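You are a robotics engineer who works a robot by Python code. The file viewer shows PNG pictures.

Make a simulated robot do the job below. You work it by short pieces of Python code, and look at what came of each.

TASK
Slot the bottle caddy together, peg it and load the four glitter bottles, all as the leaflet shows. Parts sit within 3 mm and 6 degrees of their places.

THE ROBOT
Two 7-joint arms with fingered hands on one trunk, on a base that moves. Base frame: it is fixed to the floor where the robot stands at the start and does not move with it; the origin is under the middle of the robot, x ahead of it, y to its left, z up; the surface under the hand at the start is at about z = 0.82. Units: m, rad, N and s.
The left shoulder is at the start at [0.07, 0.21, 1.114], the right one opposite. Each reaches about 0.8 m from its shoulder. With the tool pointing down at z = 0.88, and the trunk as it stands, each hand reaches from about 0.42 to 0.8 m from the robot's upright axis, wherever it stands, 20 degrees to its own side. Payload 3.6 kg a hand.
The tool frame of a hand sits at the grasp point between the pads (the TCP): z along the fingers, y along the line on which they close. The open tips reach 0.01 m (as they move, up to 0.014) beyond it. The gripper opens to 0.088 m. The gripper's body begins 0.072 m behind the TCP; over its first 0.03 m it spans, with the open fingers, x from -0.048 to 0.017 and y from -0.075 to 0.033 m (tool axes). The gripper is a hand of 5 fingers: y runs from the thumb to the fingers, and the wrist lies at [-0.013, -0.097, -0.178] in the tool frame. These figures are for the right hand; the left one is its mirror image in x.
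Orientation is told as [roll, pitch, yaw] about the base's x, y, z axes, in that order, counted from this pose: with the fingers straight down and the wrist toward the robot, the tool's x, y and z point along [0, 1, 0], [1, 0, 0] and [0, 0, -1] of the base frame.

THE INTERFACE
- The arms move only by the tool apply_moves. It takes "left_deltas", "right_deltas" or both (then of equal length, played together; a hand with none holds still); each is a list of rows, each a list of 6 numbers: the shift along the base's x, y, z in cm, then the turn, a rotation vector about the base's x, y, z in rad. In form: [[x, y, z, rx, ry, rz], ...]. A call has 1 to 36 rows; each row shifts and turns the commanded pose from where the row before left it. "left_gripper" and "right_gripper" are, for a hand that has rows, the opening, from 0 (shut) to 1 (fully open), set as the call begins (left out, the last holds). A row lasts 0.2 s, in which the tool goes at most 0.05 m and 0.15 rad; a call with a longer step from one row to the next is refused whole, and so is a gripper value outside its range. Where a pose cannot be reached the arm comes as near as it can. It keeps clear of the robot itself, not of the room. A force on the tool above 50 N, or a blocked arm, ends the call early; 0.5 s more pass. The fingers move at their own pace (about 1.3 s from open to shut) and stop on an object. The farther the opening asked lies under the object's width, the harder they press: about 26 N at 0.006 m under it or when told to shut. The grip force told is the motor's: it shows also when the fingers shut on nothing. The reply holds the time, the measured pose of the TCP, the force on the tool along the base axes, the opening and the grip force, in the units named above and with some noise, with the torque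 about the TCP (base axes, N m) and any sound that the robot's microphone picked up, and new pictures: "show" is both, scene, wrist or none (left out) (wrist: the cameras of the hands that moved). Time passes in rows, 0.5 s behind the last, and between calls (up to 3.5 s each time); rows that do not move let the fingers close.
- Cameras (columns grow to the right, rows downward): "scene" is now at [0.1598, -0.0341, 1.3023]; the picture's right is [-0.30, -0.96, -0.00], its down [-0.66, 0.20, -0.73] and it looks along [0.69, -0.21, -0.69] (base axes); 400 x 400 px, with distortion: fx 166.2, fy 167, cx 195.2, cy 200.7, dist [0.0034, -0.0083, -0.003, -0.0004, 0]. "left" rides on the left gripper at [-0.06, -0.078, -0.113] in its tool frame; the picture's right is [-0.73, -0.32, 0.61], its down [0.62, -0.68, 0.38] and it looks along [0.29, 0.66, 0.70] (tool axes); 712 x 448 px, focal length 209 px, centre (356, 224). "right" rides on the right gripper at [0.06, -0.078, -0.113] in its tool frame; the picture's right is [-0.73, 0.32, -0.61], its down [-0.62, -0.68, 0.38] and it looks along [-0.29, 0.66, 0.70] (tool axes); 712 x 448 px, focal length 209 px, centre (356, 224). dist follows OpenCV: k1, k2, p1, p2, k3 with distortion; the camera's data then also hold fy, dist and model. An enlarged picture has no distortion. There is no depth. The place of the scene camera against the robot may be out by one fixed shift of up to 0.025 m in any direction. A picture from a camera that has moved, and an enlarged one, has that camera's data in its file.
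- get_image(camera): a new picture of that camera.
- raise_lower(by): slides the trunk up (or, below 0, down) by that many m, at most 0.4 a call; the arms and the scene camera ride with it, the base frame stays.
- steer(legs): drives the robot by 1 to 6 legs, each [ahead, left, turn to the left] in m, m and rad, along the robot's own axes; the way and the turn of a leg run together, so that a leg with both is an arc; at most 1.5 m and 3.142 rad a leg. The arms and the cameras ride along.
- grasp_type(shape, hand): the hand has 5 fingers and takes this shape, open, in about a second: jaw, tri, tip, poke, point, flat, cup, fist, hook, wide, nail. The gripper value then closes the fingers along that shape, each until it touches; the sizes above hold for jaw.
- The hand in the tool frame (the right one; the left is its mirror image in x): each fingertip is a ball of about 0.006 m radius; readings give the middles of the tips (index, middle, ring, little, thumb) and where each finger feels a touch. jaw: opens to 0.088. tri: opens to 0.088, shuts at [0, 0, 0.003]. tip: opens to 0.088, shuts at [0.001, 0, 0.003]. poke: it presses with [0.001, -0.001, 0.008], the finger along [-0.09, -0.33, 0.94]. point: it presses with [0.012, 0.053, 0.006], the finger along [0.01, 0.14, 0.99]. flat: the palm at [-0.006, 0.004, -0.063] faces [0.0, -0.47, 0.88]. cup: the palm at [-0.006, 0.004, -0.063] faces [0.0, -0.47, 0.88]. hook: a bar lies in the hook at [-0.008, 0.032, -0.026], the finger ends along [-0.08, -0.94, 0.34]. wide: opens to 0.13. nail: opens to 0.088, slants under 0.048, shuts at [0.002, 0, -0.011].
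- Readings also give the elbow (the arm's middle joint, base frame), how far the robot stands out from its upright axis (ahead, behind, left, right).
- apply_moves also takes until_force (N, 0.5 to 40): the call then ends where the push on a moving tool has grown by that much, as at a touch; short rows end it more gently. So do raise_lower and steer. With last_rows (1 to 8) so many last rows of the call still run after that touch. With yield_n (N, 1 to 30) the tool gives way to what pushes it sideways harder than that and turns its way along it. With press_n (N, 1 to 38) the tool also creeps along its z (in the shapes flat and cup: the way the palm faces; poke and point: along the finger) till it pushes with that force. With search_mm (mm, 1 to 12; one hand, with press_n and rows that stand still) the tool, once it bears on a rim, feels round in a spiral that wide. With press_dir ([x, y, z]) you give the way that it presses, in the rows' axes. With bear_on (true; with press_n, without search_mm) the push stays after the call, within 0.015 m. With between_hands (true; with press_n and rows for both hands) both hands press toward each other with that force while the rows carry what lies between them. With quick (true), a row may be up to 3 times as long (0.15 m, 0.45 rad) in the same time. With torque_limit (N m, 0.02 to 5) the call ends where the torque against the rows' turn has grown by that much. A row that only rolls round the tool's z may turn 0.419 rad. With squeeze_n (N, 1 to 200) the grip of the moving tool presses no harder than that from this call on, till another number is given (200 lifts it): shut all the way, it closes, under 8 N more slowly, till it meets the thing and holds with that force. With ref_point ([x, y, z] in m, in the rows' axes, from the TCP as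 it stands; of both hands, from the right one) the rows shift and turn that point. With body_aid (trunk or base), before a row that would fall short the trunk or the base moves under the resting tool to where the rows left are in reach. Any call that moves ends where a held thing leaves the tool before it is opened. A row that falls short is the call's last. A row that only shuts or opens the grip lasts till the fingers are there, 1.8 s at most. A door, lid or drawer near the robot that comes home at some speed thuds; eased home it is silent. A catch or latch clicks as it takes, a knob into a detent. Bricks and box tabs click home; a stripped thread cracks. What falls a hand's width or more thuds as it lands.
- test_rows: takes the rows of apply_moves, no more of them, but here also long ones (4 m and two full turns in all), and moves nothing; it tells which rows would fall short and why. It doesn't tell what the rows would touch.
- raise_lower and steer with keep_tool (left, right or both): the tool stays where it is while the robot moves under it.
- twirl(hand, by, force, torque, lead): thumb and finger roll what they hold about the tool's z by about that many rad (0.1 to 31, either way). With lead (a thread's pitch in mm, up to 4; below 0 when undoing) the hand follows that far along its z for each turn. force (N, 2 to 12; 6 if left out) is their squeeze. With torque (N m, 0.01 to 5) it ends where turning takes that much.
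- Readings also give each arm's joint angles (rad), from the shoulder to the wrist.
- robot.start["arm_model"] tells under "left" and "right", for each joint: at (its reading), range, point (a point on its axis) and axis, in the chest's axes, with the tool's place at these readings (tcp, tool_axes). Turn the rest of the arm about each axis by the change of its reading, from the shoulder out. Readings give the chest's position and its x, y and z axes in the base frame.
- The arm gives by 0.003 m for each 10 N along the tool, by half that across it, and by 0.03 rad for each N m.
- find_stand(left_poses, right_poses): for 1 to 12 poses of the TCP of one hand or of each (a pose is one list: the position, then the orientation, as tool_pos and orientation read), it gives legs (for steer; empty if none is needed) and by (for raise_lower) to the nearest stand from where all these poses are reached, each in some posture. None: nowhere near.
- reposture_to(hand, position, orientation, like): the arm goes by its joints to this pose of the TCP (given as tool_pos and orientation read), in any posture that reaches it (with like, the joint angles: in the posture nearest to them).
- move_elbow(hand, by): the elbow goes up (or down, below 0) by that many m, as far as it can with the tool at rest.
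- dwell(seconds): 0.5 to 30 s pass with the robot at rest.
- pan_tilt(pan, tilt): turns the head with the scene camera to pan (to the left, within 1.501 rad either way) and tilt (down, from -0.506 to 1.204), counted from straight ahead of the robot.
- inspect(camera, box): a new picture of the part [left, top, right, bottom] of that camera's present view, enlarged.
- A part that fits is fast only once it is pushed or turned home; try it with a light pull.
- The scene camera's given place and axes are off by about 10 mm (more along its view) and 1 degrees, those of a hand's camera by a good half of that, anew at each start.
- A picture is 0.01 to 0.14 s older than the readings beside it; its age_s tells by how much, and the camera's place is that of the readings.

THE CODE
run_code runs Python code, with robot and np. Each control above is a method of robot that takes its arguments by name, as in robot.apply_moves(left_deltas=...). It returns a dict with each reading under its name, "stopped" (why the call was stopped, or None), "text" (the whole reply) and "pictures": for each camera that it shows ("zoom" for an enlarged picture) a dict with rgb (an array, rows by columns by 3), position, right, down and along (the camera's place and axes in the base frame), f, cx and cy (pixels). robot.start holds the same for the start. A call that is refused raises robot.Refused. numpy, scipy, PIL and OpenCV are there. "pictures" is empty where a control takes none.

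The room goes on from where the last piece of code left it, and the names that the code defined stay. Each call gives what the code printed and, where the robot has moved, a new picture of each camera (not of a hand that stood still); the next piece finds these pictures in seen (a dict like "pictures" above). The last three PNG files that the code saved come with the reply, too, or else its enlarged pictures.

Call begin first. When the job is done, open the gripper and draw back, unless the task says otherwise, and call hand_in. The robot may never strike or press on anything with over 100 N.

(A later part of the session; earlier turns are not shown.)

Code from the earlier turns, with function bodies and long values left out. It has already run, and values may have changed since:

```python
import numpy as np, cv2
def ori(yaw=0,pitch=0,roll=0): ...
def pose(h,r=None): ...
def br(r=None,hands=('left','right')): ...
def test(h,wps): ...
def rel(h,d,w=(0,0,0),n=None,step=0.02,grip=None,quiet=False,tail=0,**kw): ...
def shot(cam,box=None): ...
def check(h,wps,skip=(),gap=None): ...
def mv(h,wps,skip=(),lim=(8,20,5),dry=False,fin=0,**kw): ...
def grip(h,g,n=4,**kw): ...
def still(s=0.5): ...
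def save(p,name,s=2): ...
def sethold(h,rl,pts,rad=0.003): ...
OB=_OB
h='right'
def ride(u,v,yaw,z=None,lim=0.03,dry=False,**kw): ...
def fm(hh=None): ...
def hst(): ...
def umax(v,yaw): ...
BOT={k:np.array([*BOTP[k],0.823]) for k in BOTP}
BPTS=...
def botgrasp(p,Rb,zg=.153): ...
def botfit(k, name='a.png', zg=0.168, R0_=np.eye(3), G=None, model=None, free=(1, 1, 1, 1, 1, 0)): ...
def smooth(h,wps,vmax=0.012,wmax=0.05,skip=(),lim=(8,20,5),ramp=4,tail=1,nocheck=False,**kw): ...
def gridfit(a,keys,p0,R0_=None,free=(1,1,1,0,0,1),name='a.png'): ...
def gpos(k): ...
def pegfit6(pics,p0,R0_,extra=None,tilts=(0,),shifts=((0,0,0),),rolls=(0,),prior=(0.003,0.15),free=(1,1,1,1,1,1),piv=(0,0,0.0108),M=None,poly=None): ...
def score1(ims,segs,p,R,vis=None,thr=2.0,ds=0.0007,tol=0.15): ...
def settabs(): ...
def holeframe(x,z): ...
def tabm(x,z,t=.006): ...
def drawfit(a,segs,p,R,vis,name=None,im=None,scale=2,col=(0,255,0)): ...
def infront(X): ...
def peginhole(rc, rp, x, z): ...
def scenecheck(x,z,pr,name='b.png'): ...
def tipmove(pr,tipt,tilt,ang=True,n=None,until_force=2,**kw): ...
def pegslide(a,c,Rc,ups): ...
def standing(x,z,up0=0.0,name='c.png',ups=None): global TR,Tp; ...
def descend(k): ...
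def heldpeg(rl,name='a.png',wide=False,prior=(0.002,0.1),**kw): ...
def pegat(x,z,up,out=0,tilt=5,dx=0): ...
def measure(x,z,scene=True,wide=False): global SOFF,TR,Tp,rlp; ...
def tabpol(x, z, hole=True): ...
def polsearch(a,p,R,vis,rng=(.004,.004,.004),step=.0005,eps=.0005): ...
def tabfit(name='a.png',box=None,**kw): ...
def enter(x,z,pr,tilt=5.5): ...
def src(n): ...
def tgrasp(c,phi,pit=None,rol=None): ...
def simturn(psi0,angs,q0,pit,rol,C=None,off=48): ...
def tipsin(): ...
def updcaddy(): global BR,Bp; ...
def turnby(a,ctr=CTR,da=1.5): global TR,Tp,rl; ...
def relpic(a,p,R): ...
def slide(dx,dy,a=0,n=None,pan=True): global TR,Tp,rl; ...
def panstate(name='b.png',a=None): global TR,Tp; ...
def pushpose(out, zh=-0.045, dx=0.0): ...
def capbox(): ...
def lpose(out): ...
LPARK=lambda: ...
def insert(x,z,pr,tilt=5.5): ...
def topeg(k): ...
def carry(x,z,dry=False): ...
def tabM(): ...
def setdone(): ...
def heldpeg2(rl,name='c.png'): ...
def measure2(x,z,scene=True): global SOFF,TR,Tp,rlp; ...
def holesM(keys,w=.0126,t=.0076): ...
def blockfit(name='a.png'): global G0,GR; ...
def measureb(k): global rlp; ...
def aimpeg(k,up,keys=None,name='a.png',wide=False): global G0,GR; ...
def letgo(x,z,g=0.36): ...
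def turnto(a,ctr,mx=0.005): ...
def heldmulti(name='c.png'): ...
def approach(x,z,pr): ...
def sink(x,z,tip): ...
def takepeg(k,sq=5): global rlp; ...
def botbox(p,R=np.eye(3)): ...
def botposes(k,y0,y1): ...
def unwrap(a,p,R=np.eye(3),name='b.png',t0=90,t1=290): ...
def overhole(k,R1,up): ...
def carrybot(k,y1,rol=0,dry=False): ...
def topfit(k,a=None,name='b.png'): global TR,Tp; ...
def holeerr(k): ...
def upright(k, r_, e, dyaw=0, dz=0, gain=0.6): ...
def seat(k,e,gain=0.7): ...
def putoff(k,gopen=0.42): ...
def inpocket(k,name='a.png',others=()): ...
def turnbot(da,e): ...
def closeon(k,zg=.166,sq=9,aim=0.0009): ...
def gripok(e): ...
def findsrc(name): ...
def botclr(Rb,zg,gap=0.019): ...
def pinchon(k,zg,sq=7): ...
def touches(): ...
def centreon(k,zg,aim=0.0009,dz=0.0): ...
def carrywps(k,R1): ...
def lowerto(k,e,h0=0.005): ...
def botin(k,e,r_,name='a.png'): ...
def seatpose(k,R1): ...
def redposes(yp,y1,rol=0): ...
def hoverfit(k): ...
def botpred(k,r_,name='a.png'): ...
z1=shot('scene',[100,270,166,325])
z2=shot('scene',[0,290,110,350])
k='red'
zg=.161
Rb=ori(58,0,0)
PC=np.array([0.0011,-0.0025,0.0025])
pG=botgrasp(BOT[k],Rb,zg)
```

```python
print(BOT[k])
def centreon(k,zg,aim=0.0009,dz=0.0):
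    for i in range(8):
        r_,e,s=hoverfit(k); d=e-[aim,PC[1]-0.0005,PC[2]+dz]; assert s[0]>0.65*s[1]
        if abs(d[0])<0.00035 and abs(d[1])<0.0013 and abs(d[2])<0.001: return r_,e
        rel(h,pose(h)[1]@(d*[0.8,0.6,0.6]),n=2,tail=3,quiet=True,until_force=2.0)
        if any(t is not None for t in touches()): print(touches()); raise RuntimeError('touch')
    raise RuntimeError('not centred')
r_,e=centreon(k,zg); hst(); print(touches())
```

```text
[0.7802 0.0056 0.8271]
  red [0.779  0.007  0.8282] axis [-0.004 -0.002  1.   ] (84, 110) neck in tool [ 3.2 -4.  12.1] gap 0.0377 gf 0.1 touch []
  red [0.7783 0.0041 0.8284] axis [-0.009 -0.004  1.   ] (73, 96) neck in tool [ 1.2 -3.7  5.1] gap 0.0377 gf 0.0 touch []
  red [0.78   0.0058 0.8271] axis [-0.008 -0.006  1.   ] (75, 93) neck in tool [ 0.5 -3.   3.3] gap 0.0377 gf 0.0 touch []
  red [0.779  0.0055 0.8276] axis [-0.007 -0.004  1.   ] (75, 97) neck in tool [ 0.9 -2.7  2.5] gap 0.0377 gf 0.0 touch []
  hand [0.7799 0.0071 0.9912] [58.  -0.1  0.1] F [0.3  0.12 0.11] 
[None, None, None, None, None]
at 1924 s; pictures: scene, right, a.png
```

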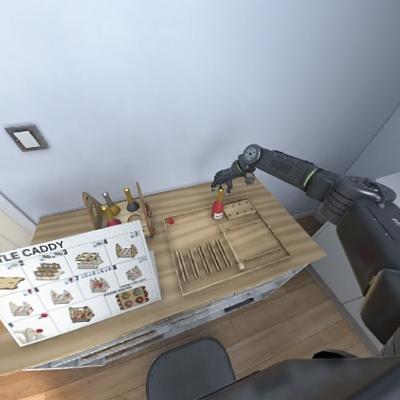

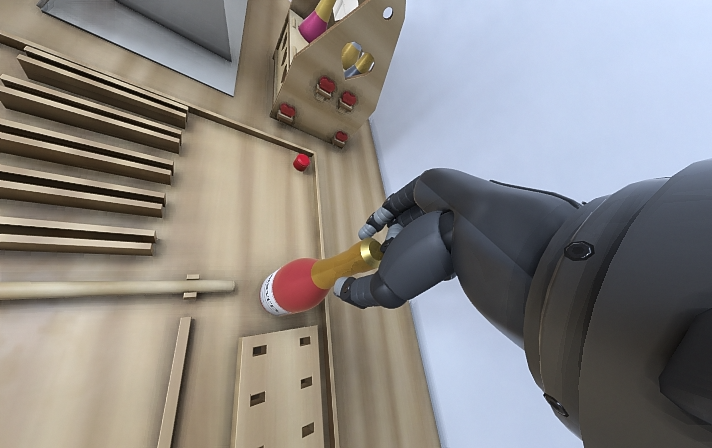

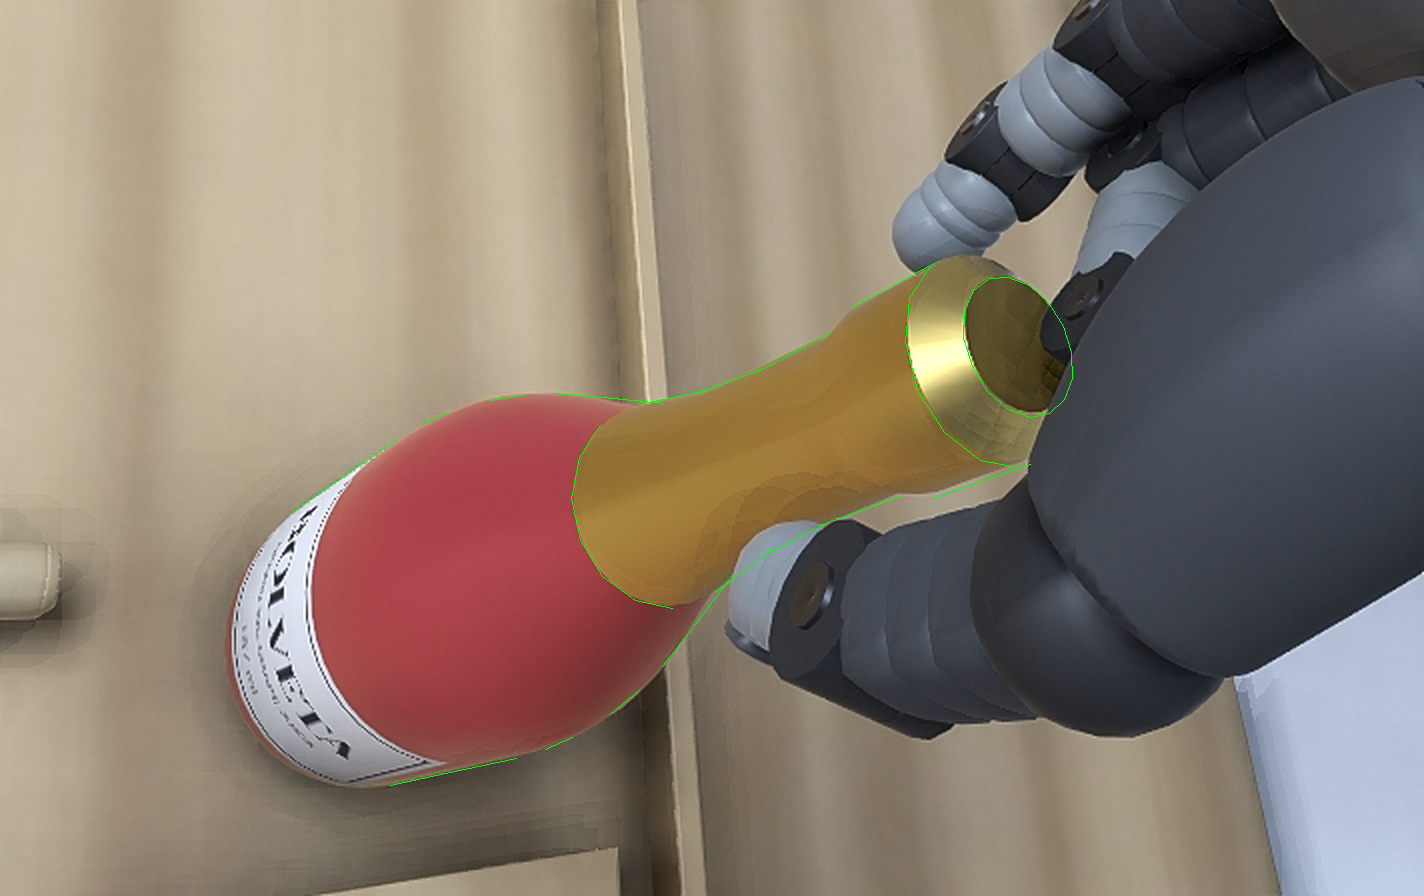

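```python
zg=.1595; r_,e=centreon(k,zg,dz=-0.0003); r_,e=pinchon(k,zg,9); assert all(t is None for t in touches()[1:4])
rel(h,[0,0,0.003],n=3,tail=4,quiet=True); hst(); r_,e,s=botfit(k,zg=zg); still(2); print(fm()); r_,e,s=botfit(k,zg=zg)
```

```text
red [0.779  0.0055 0.8277] axis [-0.007 -0.005  1.   ] (75, 97) neck in tool [ 0.9 -2.8  3.3] gap 0.0377 gf 0.0 touch []
  red [0.779  0.0055 0.8277] axis [-0.007 -0.005  1.   ] (74, 97) neck in tool [ 0.9 -2.8  3.4] gap 0.0377 gf 0.2 touch []
[None, [-0.0068, 0.0027, -0.0201], None, None, None]
Traceback (most recent call last):
  File "code364", line 1, in <module>
    zg=.1595; r_,e=centreon(k,zg,dz=-0.0003); r_,e=pinchon(k,zg,9); assert all(t is None for t in touches()[1:4])
                   ~~~~~~~~^^^^^^^^^^^^^^^^^
  File "code363", line 7, in centreon
    if any(t is not None for t in touches()): print(touches()); raise RuntimeError('touch')
                                                                ^^^^^^^^^^^^^^^^^^^^^^^^^^^
RuntimeError: touch
at 1926 s; pictures: scene, a.png
```

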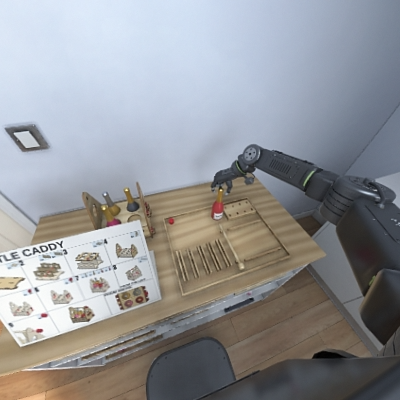

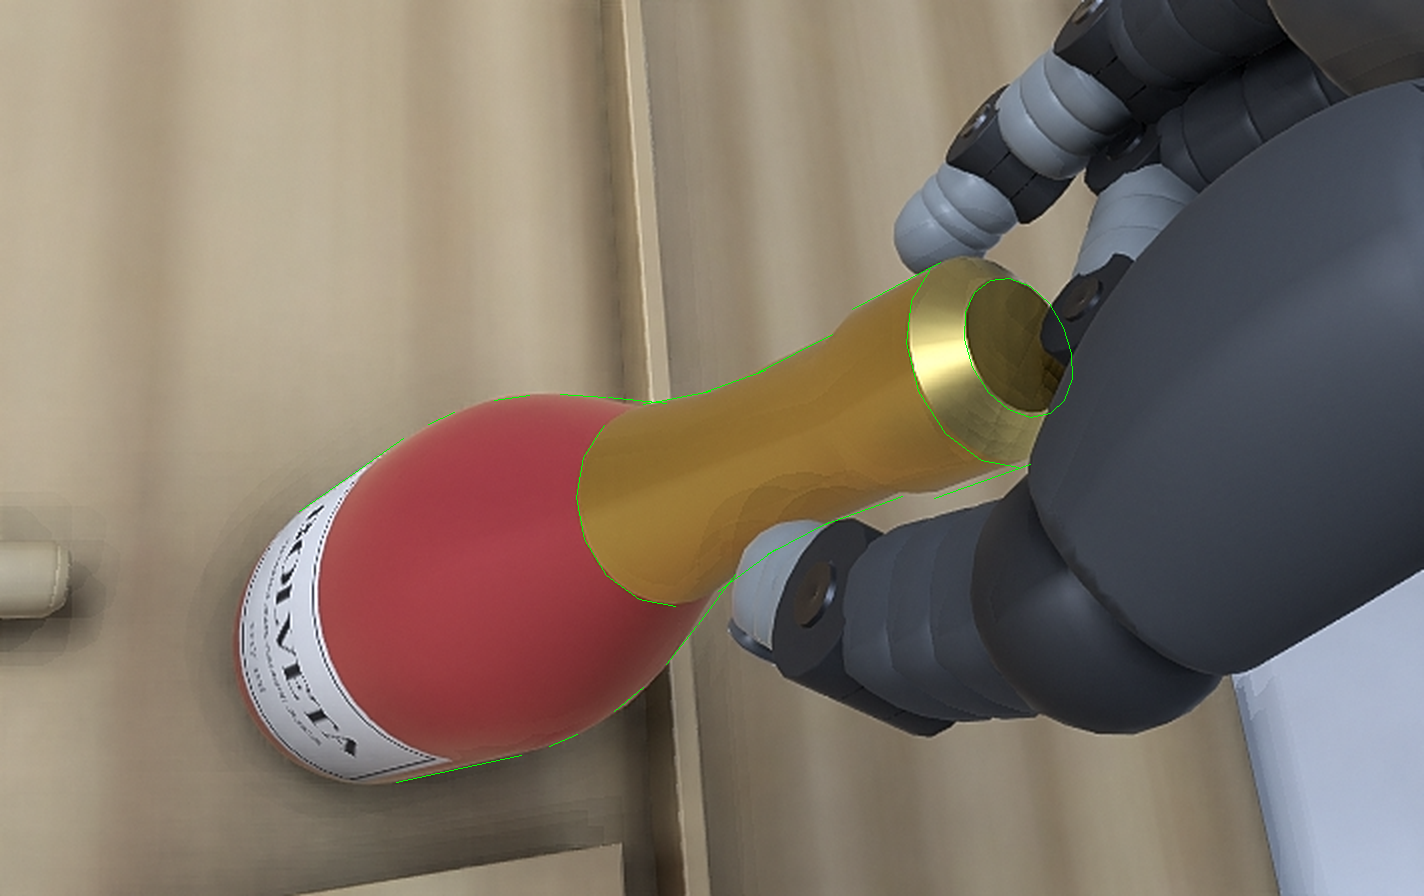

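```python
hst(); rel(h,[0,0,0.0013],n=2,tail=3,quiet=True); hst(); print(touches())
zg=.1605; r_,e=centreon(k,zg,dz=0.0002); r_,e=pinchon(k,zg,9); assert all(t is None for t in touches()[1:4])
rel(h,[0,0,0.003],n=3,tail=4,quiet=True); hst(); r_,e,s=botfit(k,zg=zg); still(2); print(fm()); r_,e,s=botfit(k,zg=zg)
```

```text
hand [0.7801 0.0076 0.9908] [58.  -0.1  0.1] F [-0.13 -0.11  0.21] 
  hand [0.7801 0.0071 0.9912] [58.  -0.1  0.1] F [-0.09  0.33  0.24] 
[None, None, None, None, None]
  red [0.779  0.0055 0.8275] axis [-0.006 -0.004  1.   ] (76, 98) neck in tool [ 1.  -2.8  2.6] gap 0.0384 gf 0.0 touch []
  red [0.7792 0.0055 0.8262] axis [ 0.    -0.011  1.   ] (80, 100) neck in tool [-0.4 -2.9  3.9] gap 0.0156 gf 8.6 touch [[-0.2, 7.6, 2.8], [-1.3, -13.2, 1.7]]
  hand [0.7802 0.0069 0.9912] [58.  -0.1  0.1] F [ 0.1   0.55 -0.04] 
touch dist 0.020858091954922435 [[-0.0002, 0.0076, 0.0028], None, None, None, [-0.0013, -0.0132, 0.0017]]
  hand [0.7815 0.0062 0.9928] [58.  -0.1  0.1] F [ 0.13 -0.13 -3.22] 
  red [0.7792 0.0056 0.8283] axis [ 0.006 -0.002  1.   ] (83, 104) neck in tool [-0.1 -3.4  3.6] gap 0.0154 gf 9.5 touch [[-0.5, 7.5, 3.4], [-1.9, -12.8, 2.1]]
[-0.0347  0.1269 -3.38  ]
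  red [0.7793 0.0061 0.8283] axis [ 0.004 -0.004  1.   ] (84, 104) neck in tool [-0.  -3.5  3.4] gap 0.0154 gf 9.0 touch [[0.2, 7.7, 3.1], [-1.2, -12.3, 2.8]]
at 1935 s; pictures: scene, right, a.png
```

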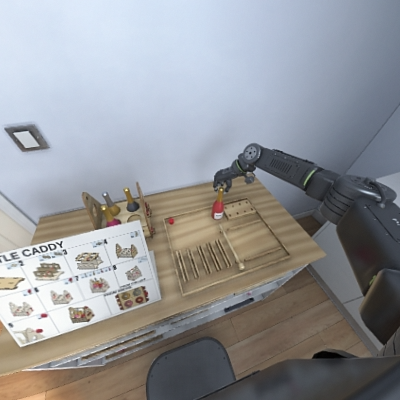

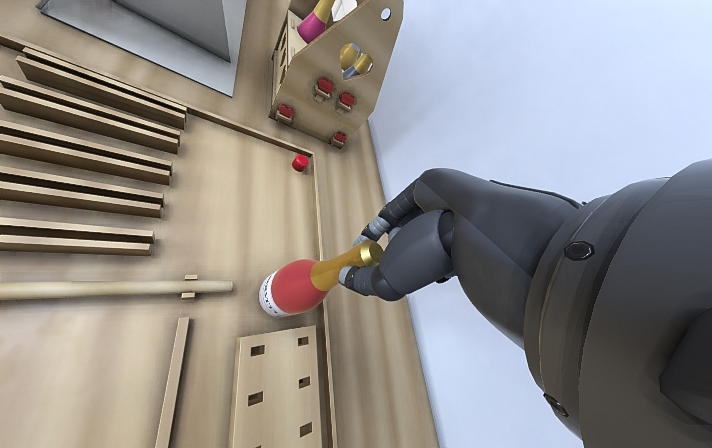

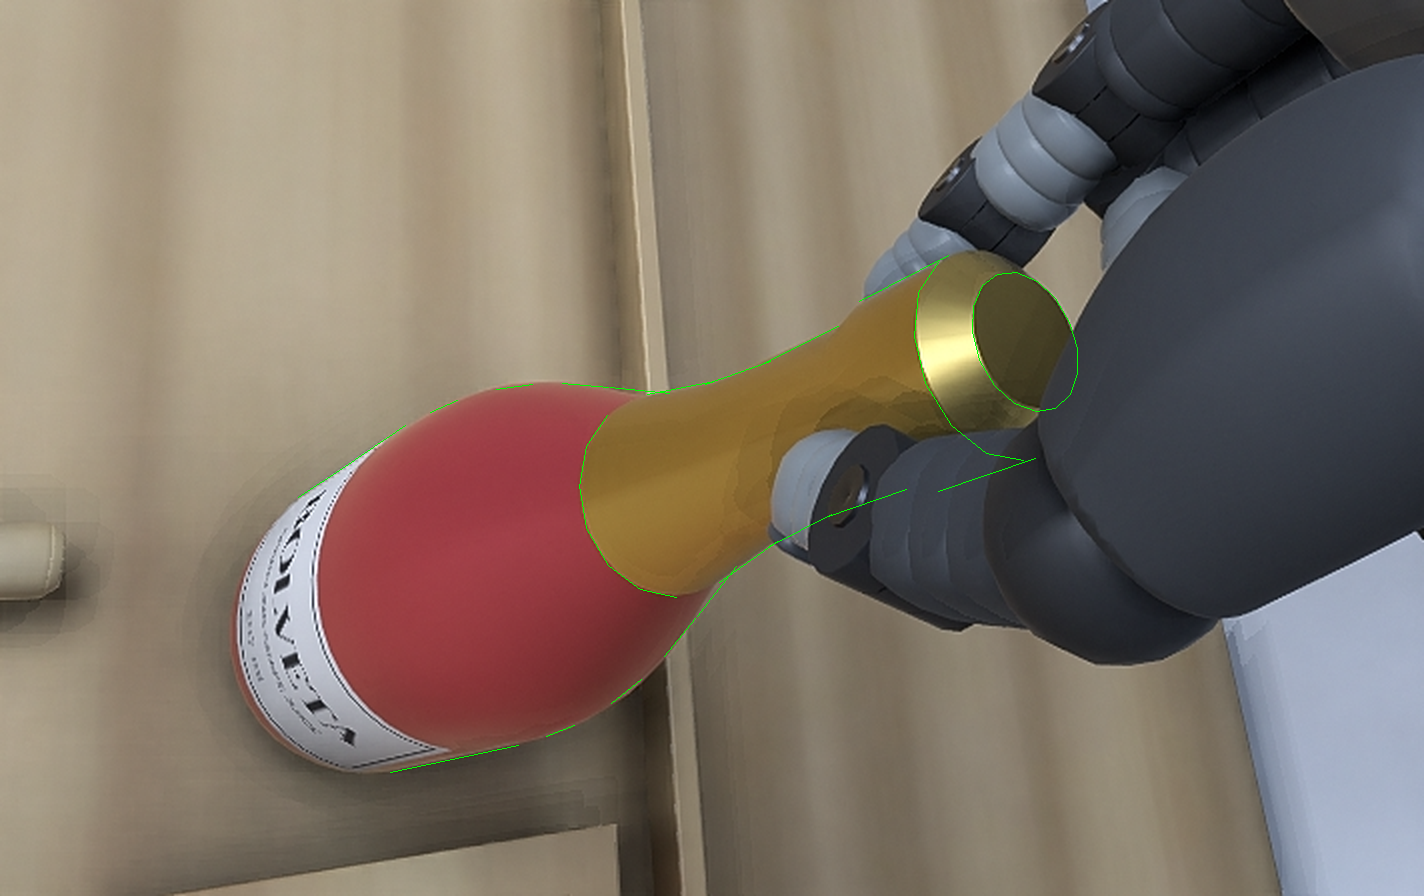

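```python
r=rel(h,[0,0,-0.005],n=8,quiet=True,until_force=2.2); still(0.5); hst(); 
for i in range(3):
    if fm()[2]<-0.9: rel(h,[0,0,-0.0006],n=1,tail=3,quiet=True); hst()
assert fm()[2]>-1.6
grip(h,0.38,n=4,quiet=True); print(touches()); rel(h,[0,0,0.001],n=1,tail=2,quiet=True)
r_,e=centreon(k,zg,aim=0.0015,dz=0.0004); r_,e=pinchon(k,zg,9); assert all(t is None for t in touches()[1:4])
rel(h,[0,0,0.003],n=3,tail=4,quiet=True); hst(); r_,e,s=botfit(k,zg=zg); still(2); print(fm()); r_,e,s=botfit(k,zg=zg)
```

```text
hand [0.7805 0.0065 0.9896] [58.  -0.1  0.1] F [-0.82 -0.64  2.42] 
[None, [-0.0058, 0.0007, -0.0202], None, None, None]
  red [0.7777 0.0027 0.8278] axis [-0.008 -0.004  1.   ] (77, 98) neck in tool [ 0.9 -5.4  2.1] gap 0.0339 gf 0.0 touch []
  red [0.7791 0.0042 0.8279] axis [-0.009 -0.004  1.   ] (77, 99) neck in tool [ 1.9 -3.8  2.3] gap 0.0339 gf 0.0 touch []
  red [0.7777 0.004  0.8283] axis [-0.008 -0.007  1.   ] (75, 97) neck in tool [ 1.2 -3.2  2.5] gap 0.0339 gf 0.0 touch []
  red [0.7782 0.004  0.8265] axis [-0.001 -0.006  1.   ] (80, 102) neck in tool [-0.1 -2.4  4.2] gap 0.0136 gf 9.0 touch [[0.1, 7.6, 4.1], [0.4, -11.7, 2.9]]
  hand [0.7794 0.0054 0.991 ] [58.  -0.1  0.1] F [ 0.12  0.67 -0.05] 
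touch dist 0.01933959668659096 [[0.0001, 0.0076, 0.0041], None, None, None, [0.0004, -0.0117, 0.0029]]
  hand [0.7788 0.0043 0.9923] [58.  -0.1  0.1] F [-0.14 -0.03 -3.5 ] 
  red [0.7766 0.0053 0.8276] axis [ 0.008 -0.013  1.   ] (79, 101) neck in tool [ 0.4 -2.9  3.9] gap 0.0135 gf 8.9 touch [[-0.1, 8.5, 3.7], [-0.5, -11.9, 2.5]]
[-0.0142 -0.0173 -3.55  ]
  red [0.777  0.0032 0.8274] axis [0.01 0.   1.  ] (78, 102) neck in tool [-0.2 -2.6  4. ] gap 0.0138 gf 9.0 touch [[-1.6, 8.4, 3.7], [-1.0, -11.5, 2.6]]
at 1950 s; pictures: scene, a.png
```

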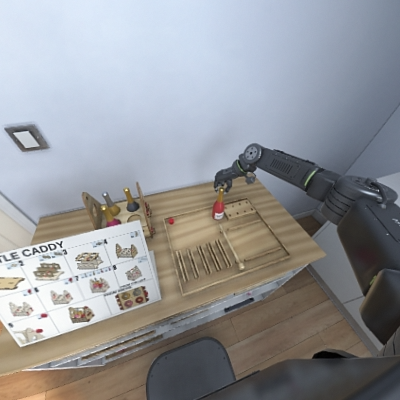

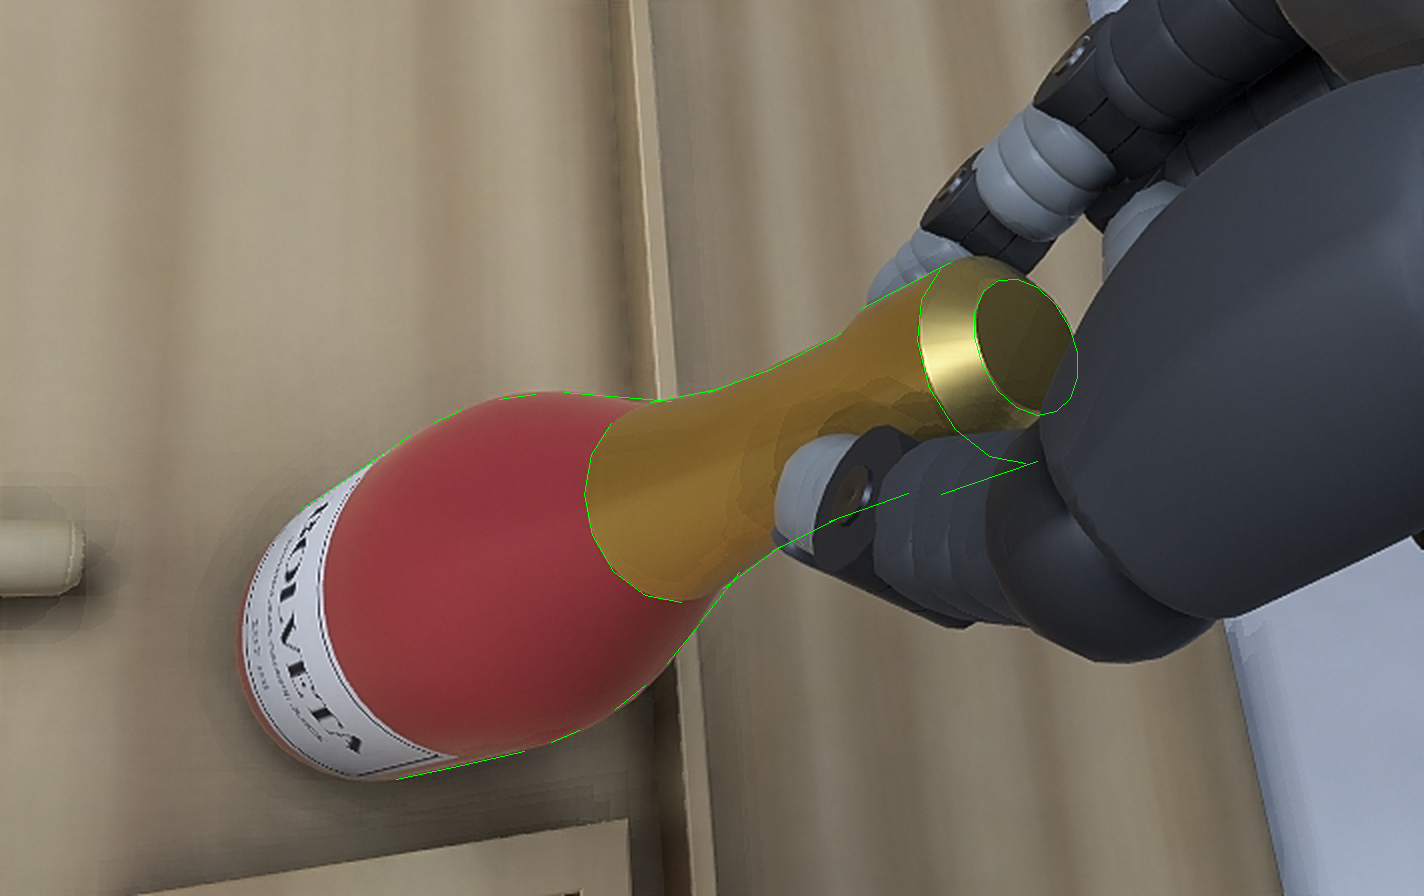

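```python
OB.pop(k,None); sethold(h,r_,BPTS); p0,Rb=pose(h)
smooth(h,(p0+[0,0,0.003],Rb),nocheck=True,ramp=4); r_,e,s=botfit(k,zg=zg,G=e)
R1=ori(52,0,0)
for d in ([0,0.07,0.003],[0.0,0.04,0.008],[0,0.11,0.004]):
    smooth(h,(p0+d,R1),nocheck=True,ramp=7,vmax=0.01); r_,e,s=botfit(k,zg=zg,G=e)
still(1); print(fm()); r_,e,s=botfit(k,zg=zg,G=e)
PC=e.copy(); sethold(h,r_,BPTS); b=overhole(k,R1,0.025)+[0,0.004,0]
wps=[(pose(h)[0]+[0,0.0,0.04],R1),(np.array([0.738,0.235,1.16]),R1),(np.array([0.738,0.375,1.16]),R1),(np.r_[b[:2],1.145],R1),(b,R1)]
for i in range(1,len(wps)+1): print(check(h,wps[:i]))
print(test(h,wps+[(seatpose(k,R1),R1)]).split('\n')[0])
```

```text
red [0.7761 0.0031 0.8292] axis [ 0.015 -0.003  1.   ] (80, 103) neck in tool [-0.5 -2.1  5. ] gap 0.0138 gf 9.0 touch [[-0.3, 8.9, 4.2], [-0.9, -11.9, 2.1]]
  red [0.7747 0.0738 0.8321] axis [ 0.019 -0.     1.   ] (81, 105) neck in tool [ 0.2 -2.7  4. ] gap 0.0138 gf 9.3 touch [[-0.1, 8.5, 3.6], [-0.3, -11.7, 1.8]]
  red [0.7756 0.0435 0.8337] axis [ 0.006 -0.005  1.   ] (75, 101) neck in tool [-0.7 -2.2  5. ] gap 0.0131 gf 8.8 touch [[-1.1, 7.9, 3.8], [-1.1, -12.3, 3.1]]
  red [0.7718 0.1123 0.8326] axis [0.04  0.012 0.999] (79, 105) neck in tool [ 0.6 -1.6  4.1] gap 0.0127 gf 8.7 touch [[0.9, 9.1, 4.3], [-0.1, -11.0, 1.6]]
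[-0.069  -0.0418 -3.52  ]
  red [0.7731 0.1112 0.8323] axis [0.03  0.02  0.999] (76, 105) neck in tool [ 0.8 -1.6  4.4] gap 0.0127 gf 9.6 touch [[1.0, 9.1, 3.6], [1.4, -11.4, 1.8]]
{'hand': (162, 'tray', 39), 'arm': (262, 'wall'), 'held': (5, 'tray'), 'margin': 0.54, 'err': 0.0001, 'q': array([ 1.33,  0.77, -1.46,  1.38,  1.65, -0.87, -0.4 ])}
{'hand': (116, 'ER', 21), 'arm': (261, 'leaf'), 'held': (5, 'tray'), 'margin': 0.37, 'err': 0.0001, 'q': array([ 1.57,  0.64, -1.46,  1.63,  1.52, -1.04,  0.1 ])}
{'hand': (99, 'ER', 22), 'arm': (215, 'leaf'), 'held': (5, 'tray'), 'margin': 0.37, 'err': 0.0001, 'q': array([ 1.61,  0.25, -1.5 ,  1.41,  1.41, -1.03,  0.3 ])}
{'hand': (76, 'ER', 39), 'arm': (209, 'leaf'), 'held': (5, 'tray'), 'margin': 0.37, 'err': 0.0001, 'q': array([ 1.56,  0.11, -1.47,  1.04,  1.5 , -1.01,  0.02])}
{'hand': (50, 'ER', 39), 'arm': (176, 'ER'), 'held': (5, 'tray'), 'margin': 0.37, 'err': 0.0001, 'q': array([ 1.51,  0.11, -1.5 ,  1.04,  1.47, -0.95,  0.02])}
every row is in reach
at 1962 s; pictures: scene, right, a.png
```

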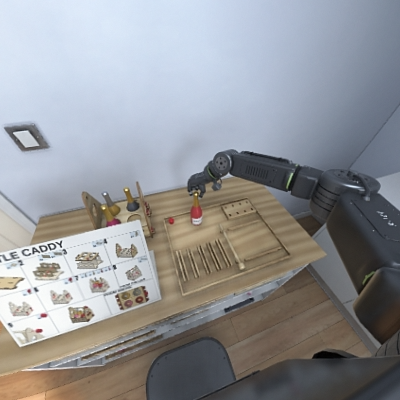

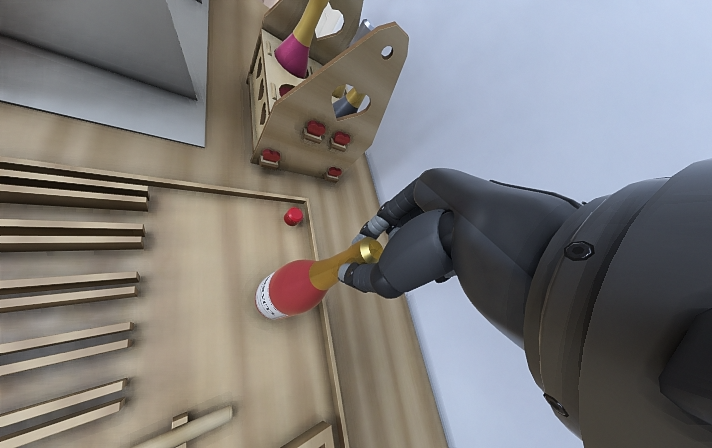

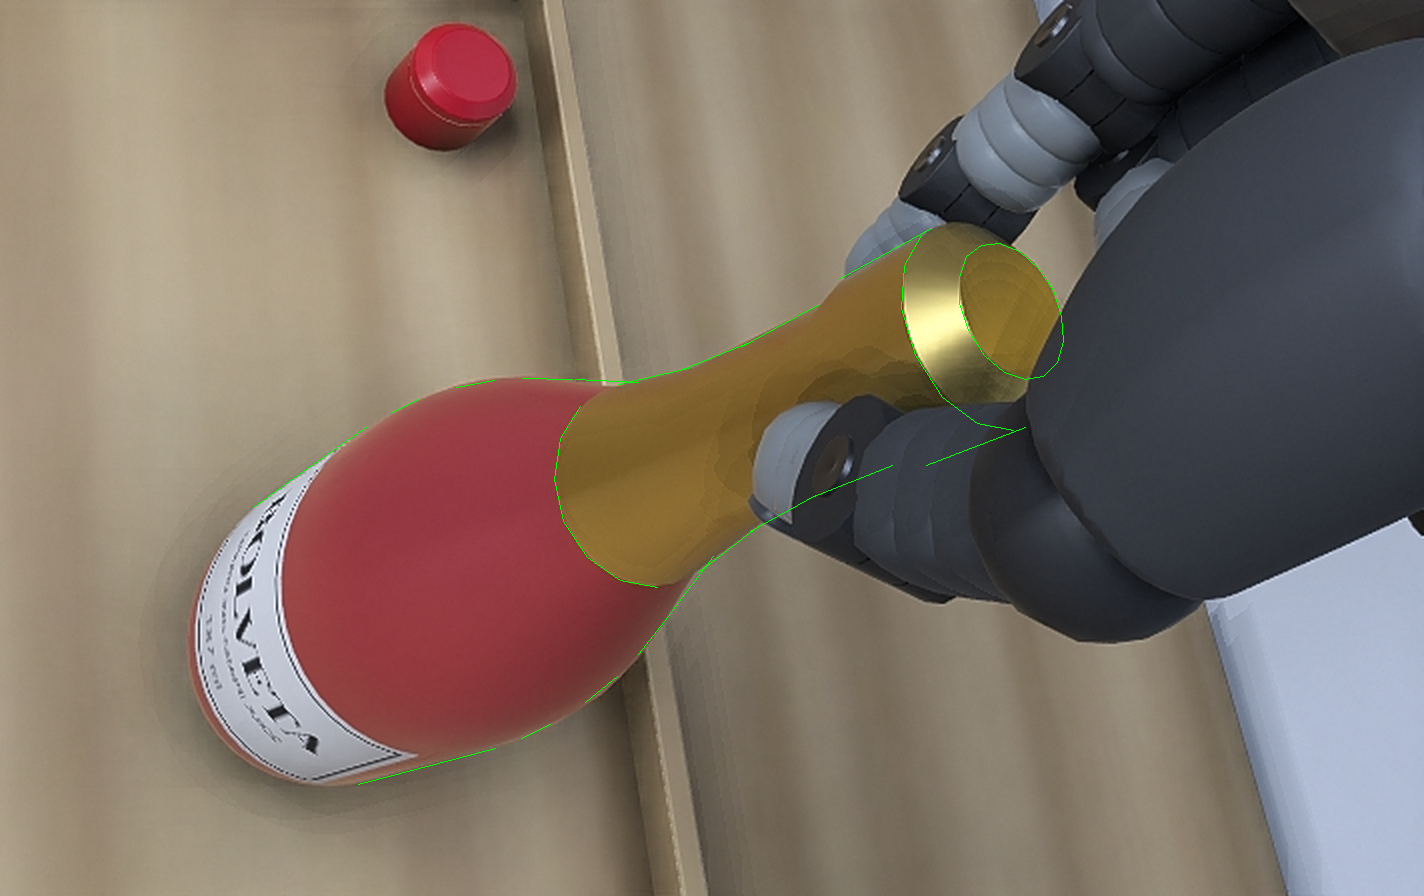

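```python
p0=pose(h)[0]
for d in ([0,-0.05,0.0],[-0.015,0.0,0.006],[0.01,-0.02,0.0],[0,0.0,0.0]):
    smooth(h,(p0+d,R1),nocheck=True,ramp=7,vmax=0.01,tail=3); r_,e,s=botfit(k,zg=zg,G=e,R0_=pose(h)[1]@r_[1])
still(2); print(fm()); r_,e,s=botfit(k,zg=zg,G=e,R0_=pose(h)[1]@r_[1])
```

```text
red [0.7716 0.0619 0.832 ] axis [0.039 0.014 0.999] (82, 105) neck in tool [ 0.7 -1.5  4.7] gap 0.0127 gf 8.8 touch [[0.9, 8.7, 3.2], [1.1, -10.4, 1.5]]
  red [0.7581 0.1137 0.8392] axis [ 0.016 -0.003  1.   ] (88, 104) neck in tool [ 0.8 -3.   4.1] gap 0.0142 gf 8.8 touch [[-0.1, 7.6, 3.9], [1.3, -11.9, 1.4]]
  red [0.7863 0.092  0.8345] axis [0.013 0.008 1.   ] (85, 103) neck in tool [-0.9 -2.5  4.6] gap 0.0137 gf 9.4 touch [[-0.8, 8.7, 4.4], [-1.0, -11.5, 2.4]]
  red [0.7744 0.114  0.8316] axis [ 0.026 -0.005  1.   ] (79, 101) neck in tool [-0.4 -2.7  4.3] gap 0.0137 gf 8.9 touch [[0.3, 8.1, 3.9], [-0.4, -11.9, 3.0]]
[ 0.0719  0.1088 -3.54  ]
  red [0.7765 0.1125 0.8316] axis [0.014 0.004 1.   ] (73, 102) neck in tool [-0.3 -2.7  4.3] gap 0.0137 gf 9.2 touch [[-0.4, 8.0, 4.2], [-0.1, -12.1, 1.6]]
at 1977 s; pictures: scene, a.png
```

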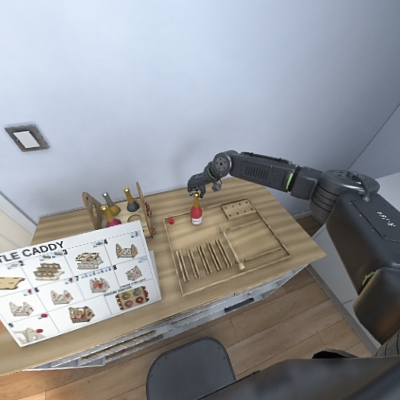

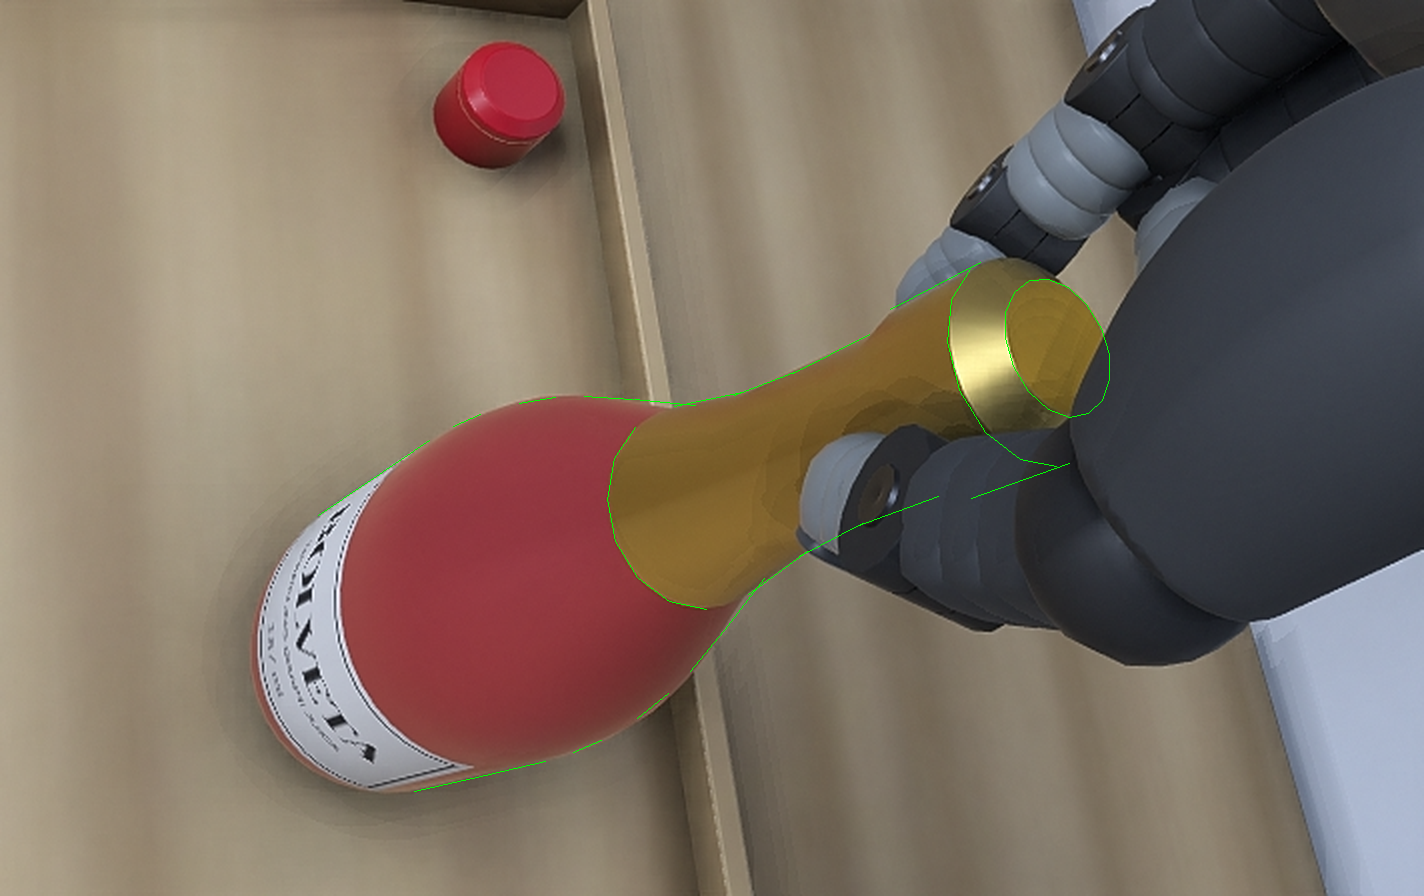

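```python
PC=e.copy(); sethold(h,r_,BPTS); b=overhole(k,R1,0.025)+[0,0.004,0]
wps=[(pose(h)[0]+[0,0.0,0.04],R1),(np.array([0.738,0.235,1.16]),R1),(np.array([0.736,0.375,1.16]),R1),(np.r_[b[:2],1.145],R1),(b,R1)]
smooth(h,wps[:1],lim=(8,20,0),ramp=7,vmax=0.008); smooth(h,wps[1:2],lim=(8,20,15),ramp=7,vmax=0.01); r_,e,s=botfit(k,zg=zg,G=e); hst()
assert abs(e[0])<0.0015 and e[2]<0.008
topfit(k); sethold(h,r_,BPTS)
smooth(h,wps[2:],lim=(8,20,12),ramp=7,vmax=0.01); still(1.5); r_,e,s=botfit(k,zg=zg,G=e); topfit(k); d=holeerr(k); hst()
```

```text
check {'hand': (163, 'tray', 39), 'arm': (262, 'wall'), 'held': (7, 'tray'), 'margin': 0.55, 'err': 0.0001, 'q': array([ 1.32,  0.78, -1.46,  1.38,  1.65, -0.87, -0.4 ])} 
check {'hand': (116, 'ER', 21), 'arm': (262, 'leaf'), 'held': (44, 'tray'), 'margin': 0.38, 'err': 0.0001, 'q': array([ 1.6 ,  0.64, -1.48,  1.63,  1.54, -1.03,  0.1 ])} 
  red [0.7334 0.231  0.9942] axis [0.018 0.005 1.   ] (88, 101) neck in tool [-0.9 -2.8  4.4] gap 0.0138 gf 9.0 touch [[-0.5, 8.1, 3.6], [-0.8, -12.3, 2.0]]
  hand [0.7369 0.235  1.1599] [51.9  0.   0. ] F [-0.14  0.81 -3.5 ] 
  top (122, 123) [0.8304 0.412  0.9148] 1.04
check {'hand': (51, 'ER', 39), 'arm': (177, 'ER'), 'held': (20, 'ER'), 'margin': 0.38, 'err': 0.0001, 'q': array([ 1.51,  0.11, -1.51,  1.04,  1.48, -0.94,  0.02])} 
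  red [0.7955 0.3747 0.9441] axis [ 0.004 -0.005  1.   ] (80, 103) neck in tool [-0.5 -3.5  4.3] gap 0.0137 gf 9.2 touch [[-0.3, 7.6, 4.2], [-0.4, -11.5, 2.1]]
  top (100, 100) [0.8304 0.4117 0.9159] 1.04
  to hole mm [ -0.4  -3.6 -28.3]
  hand [0.7981 0.3766 1.1087] [51.9 -0.1 -0.3] F [ 0.09  0.09 -3.65]
at 1998 s; pictures: scene, right, a.png, b.png
```

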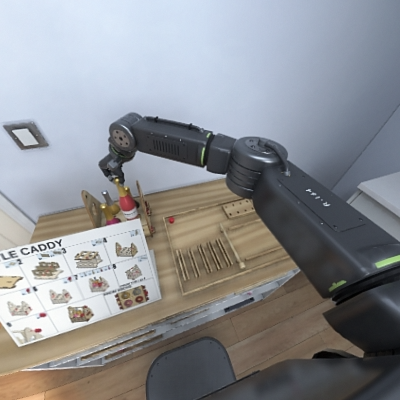

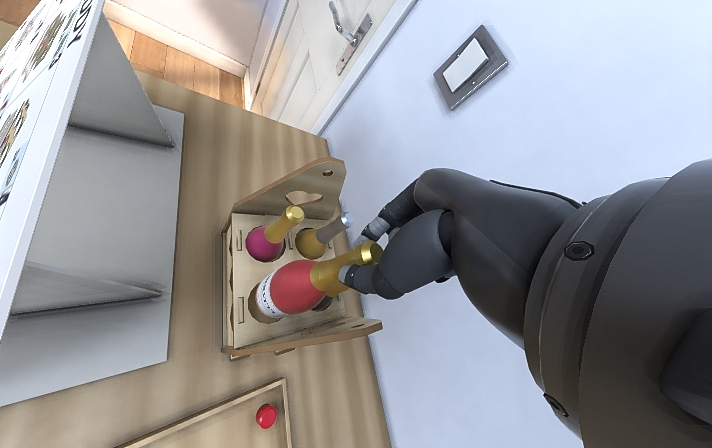

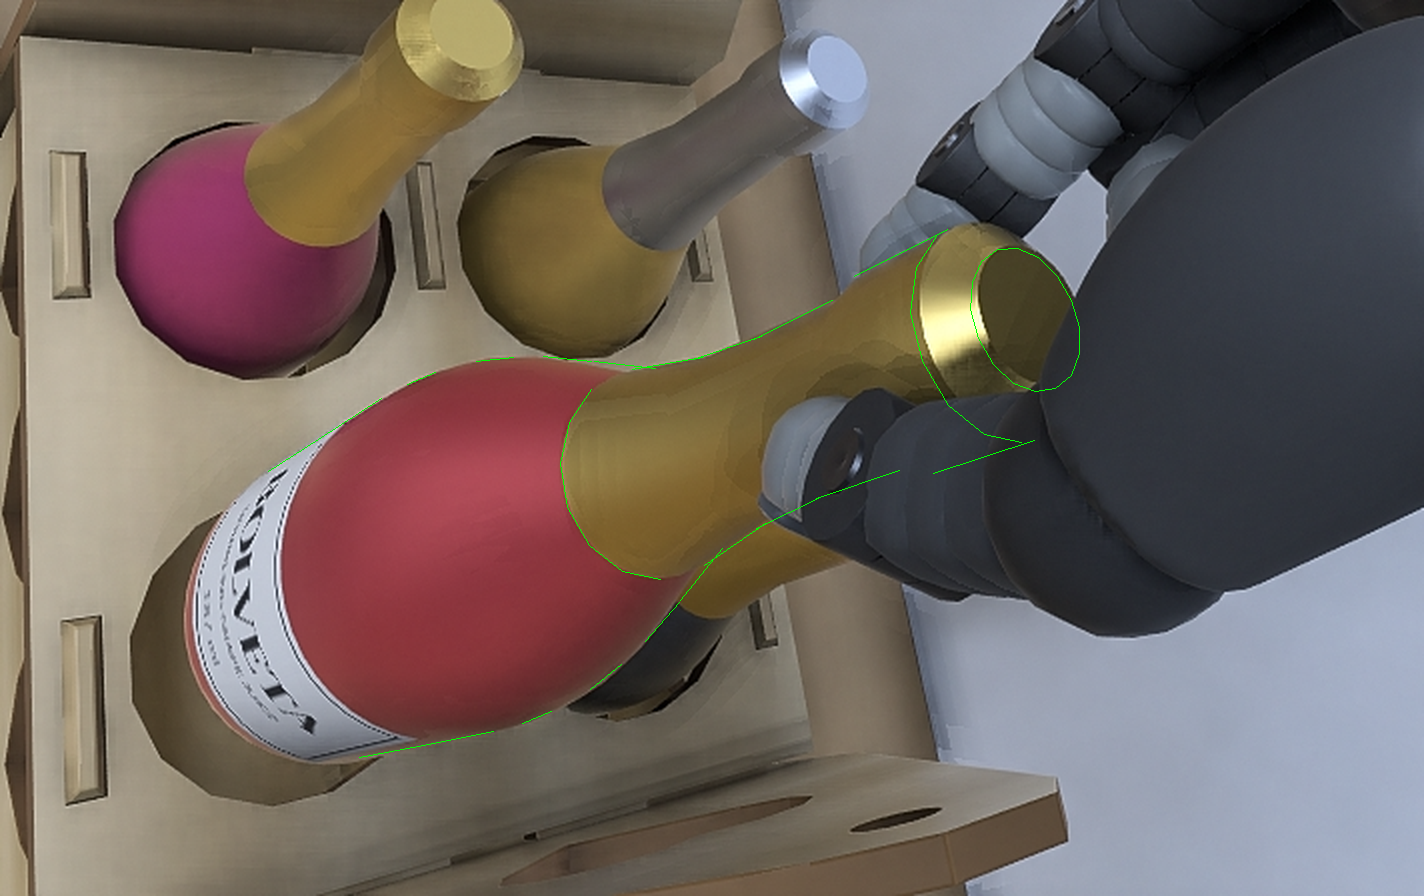

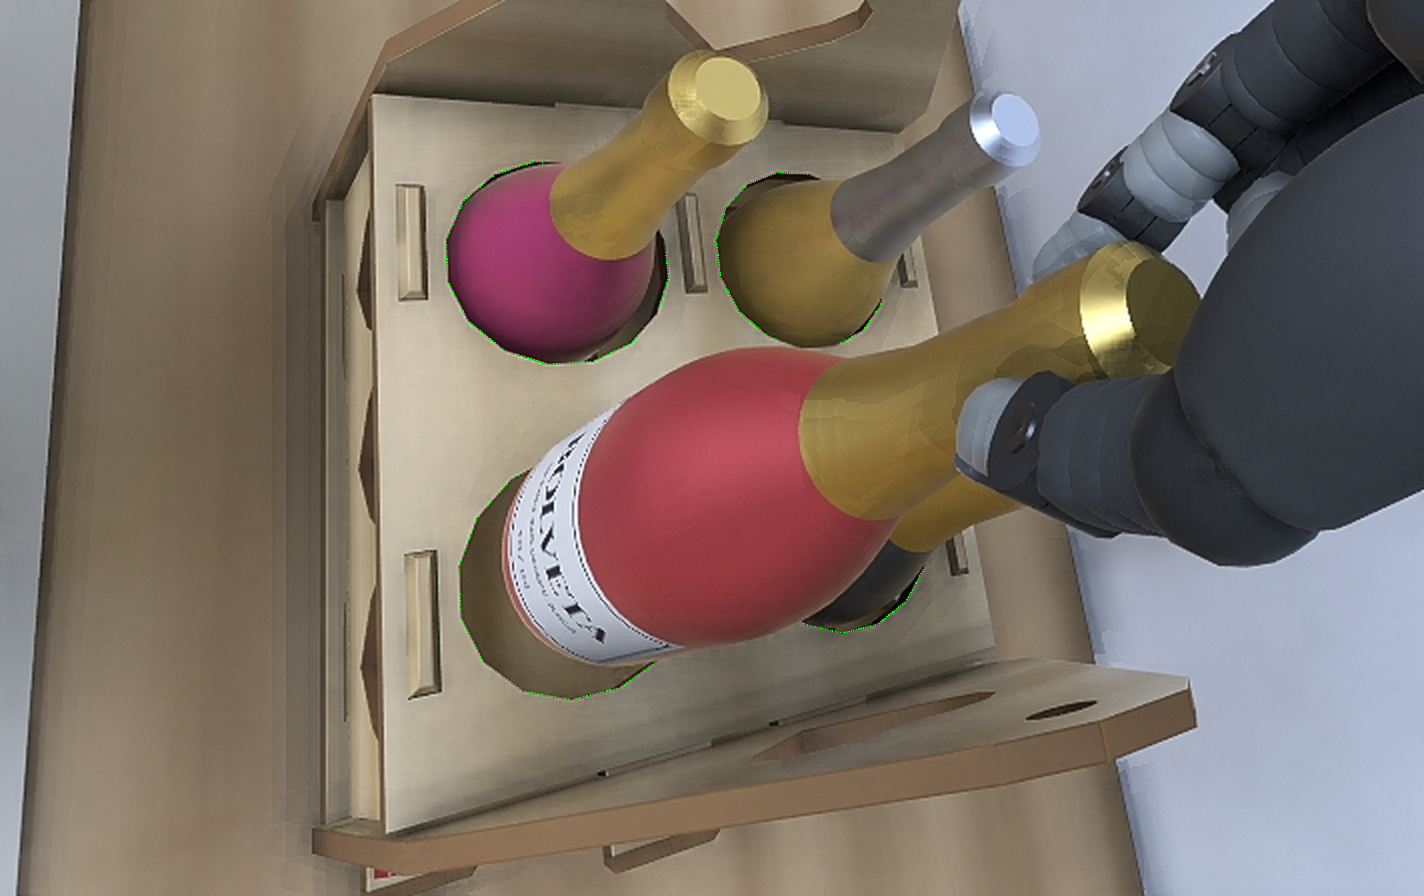

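```python
r_,e=lowerto(k,e); hst(); d=holeerr(k); assert np.hypot(*d[:2])<0.0013
r=rel(h,[0,0,-0.025],n=14,tail=3,quiet=True,until_force=2.0); print(r['stopped']); still(0.5); hst(); print(fm()); assert not r['stopped']
r2,Rbot=botin(k,e,r_,'b.png'); botpred(k,r_); updcaddy() if False else None
print(check(h,[(pose(h)[0]+[0,0,-0.055],None)]), OB['ER'] if len(str(OB['ER']))<600 else '')
```

```text
to hole mm [ -0.4  -3.6 -28.3]
  red [0.794  0.3713 0.9236] axis [ 0.014 -0.003  1.   ] (84, 103) neck in tool [-0.6 -3.2  4. ] gap 0.0137 gf 9.4 touch [[-0.7, 8.1, 4.0], [-0.5, -12.6, 2.4]]
  top (100, 101) [0.8316 0.4128 0.9151] 1.01
  to hole mm [ 2.2  0.9 -8.5]
  red [0.7939 0.3727 0.923 ] axis [ 0.025 -0.009  1.   ] (85, 103) neck in tool [-0.6 -3.2  4.1] gap 0.0137 gf 9.7 touch [[0.3, 7.6, 4.1], [0.0, -12.0, 2.0]]
  top (100, 101) [0.8306 0.4125 0.9151] 1.02
  to hole mm [ 1.5 -0.8 -8. ]
  red [0.796  0.3718 0.9213] axis [ 0.026 -0.004  1.   ] (83, 102) neck in tool [-0.9 -2.7  5. ] gap 0.0137 gf 8.8 touch [[-1.2, 7.9, 4.7], [-0.5, -12.6, 1.8]]
  top (99, 99) [0.8312 0.412  0.9133] 1.05
  to hole mm [-0.1 -0.4 -8. ]
  hand [0.8009 0.3747 1.0889] [51.9 -0.1 -0.3] F [-0.02 -0.25 -3.7 ] 
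  to hole mm [-0.1 -0.4 -8. ]
None
  hand [0.8013 0.3739 1.0644] [51.9  0.  -0.3] F [ 0.17 -0.04 -3.41] 
[ 0.1727 -0.0434 -3.41  ]
  top (98, 98) [0.831  0.4131 0.9152] 1.0
   (75, 93) axis [ 0.026 -0.004  1.   ] foot off [-0.3 -0.5 54.9] mid off [ 1.8 -0.9] neck off [ 3.8 -1.2]
  top (101, 101) [0.831  0.4131 0.9152] 1.0
   axis [ 0.025 -0.005  1.   ] foot off [-0.4 -0.4 55. ] neck off [ 3.5 -1.2]
{'hand': (12, 'ER', 6), 'arm': (79, 'ER'), 'held': (-50, 'caddy'), 'margin': 0.49, 'err': 0.0001, 'q': array([ 1.36,  0.09, -1.56,  0.97,  1.41, -0.8 , -0.03])} <function setpanel.<locals>.<lambda> at 0x7f22c7ee5b20>
at 2009 s; pictures: scene, right, b.png, a.png
```

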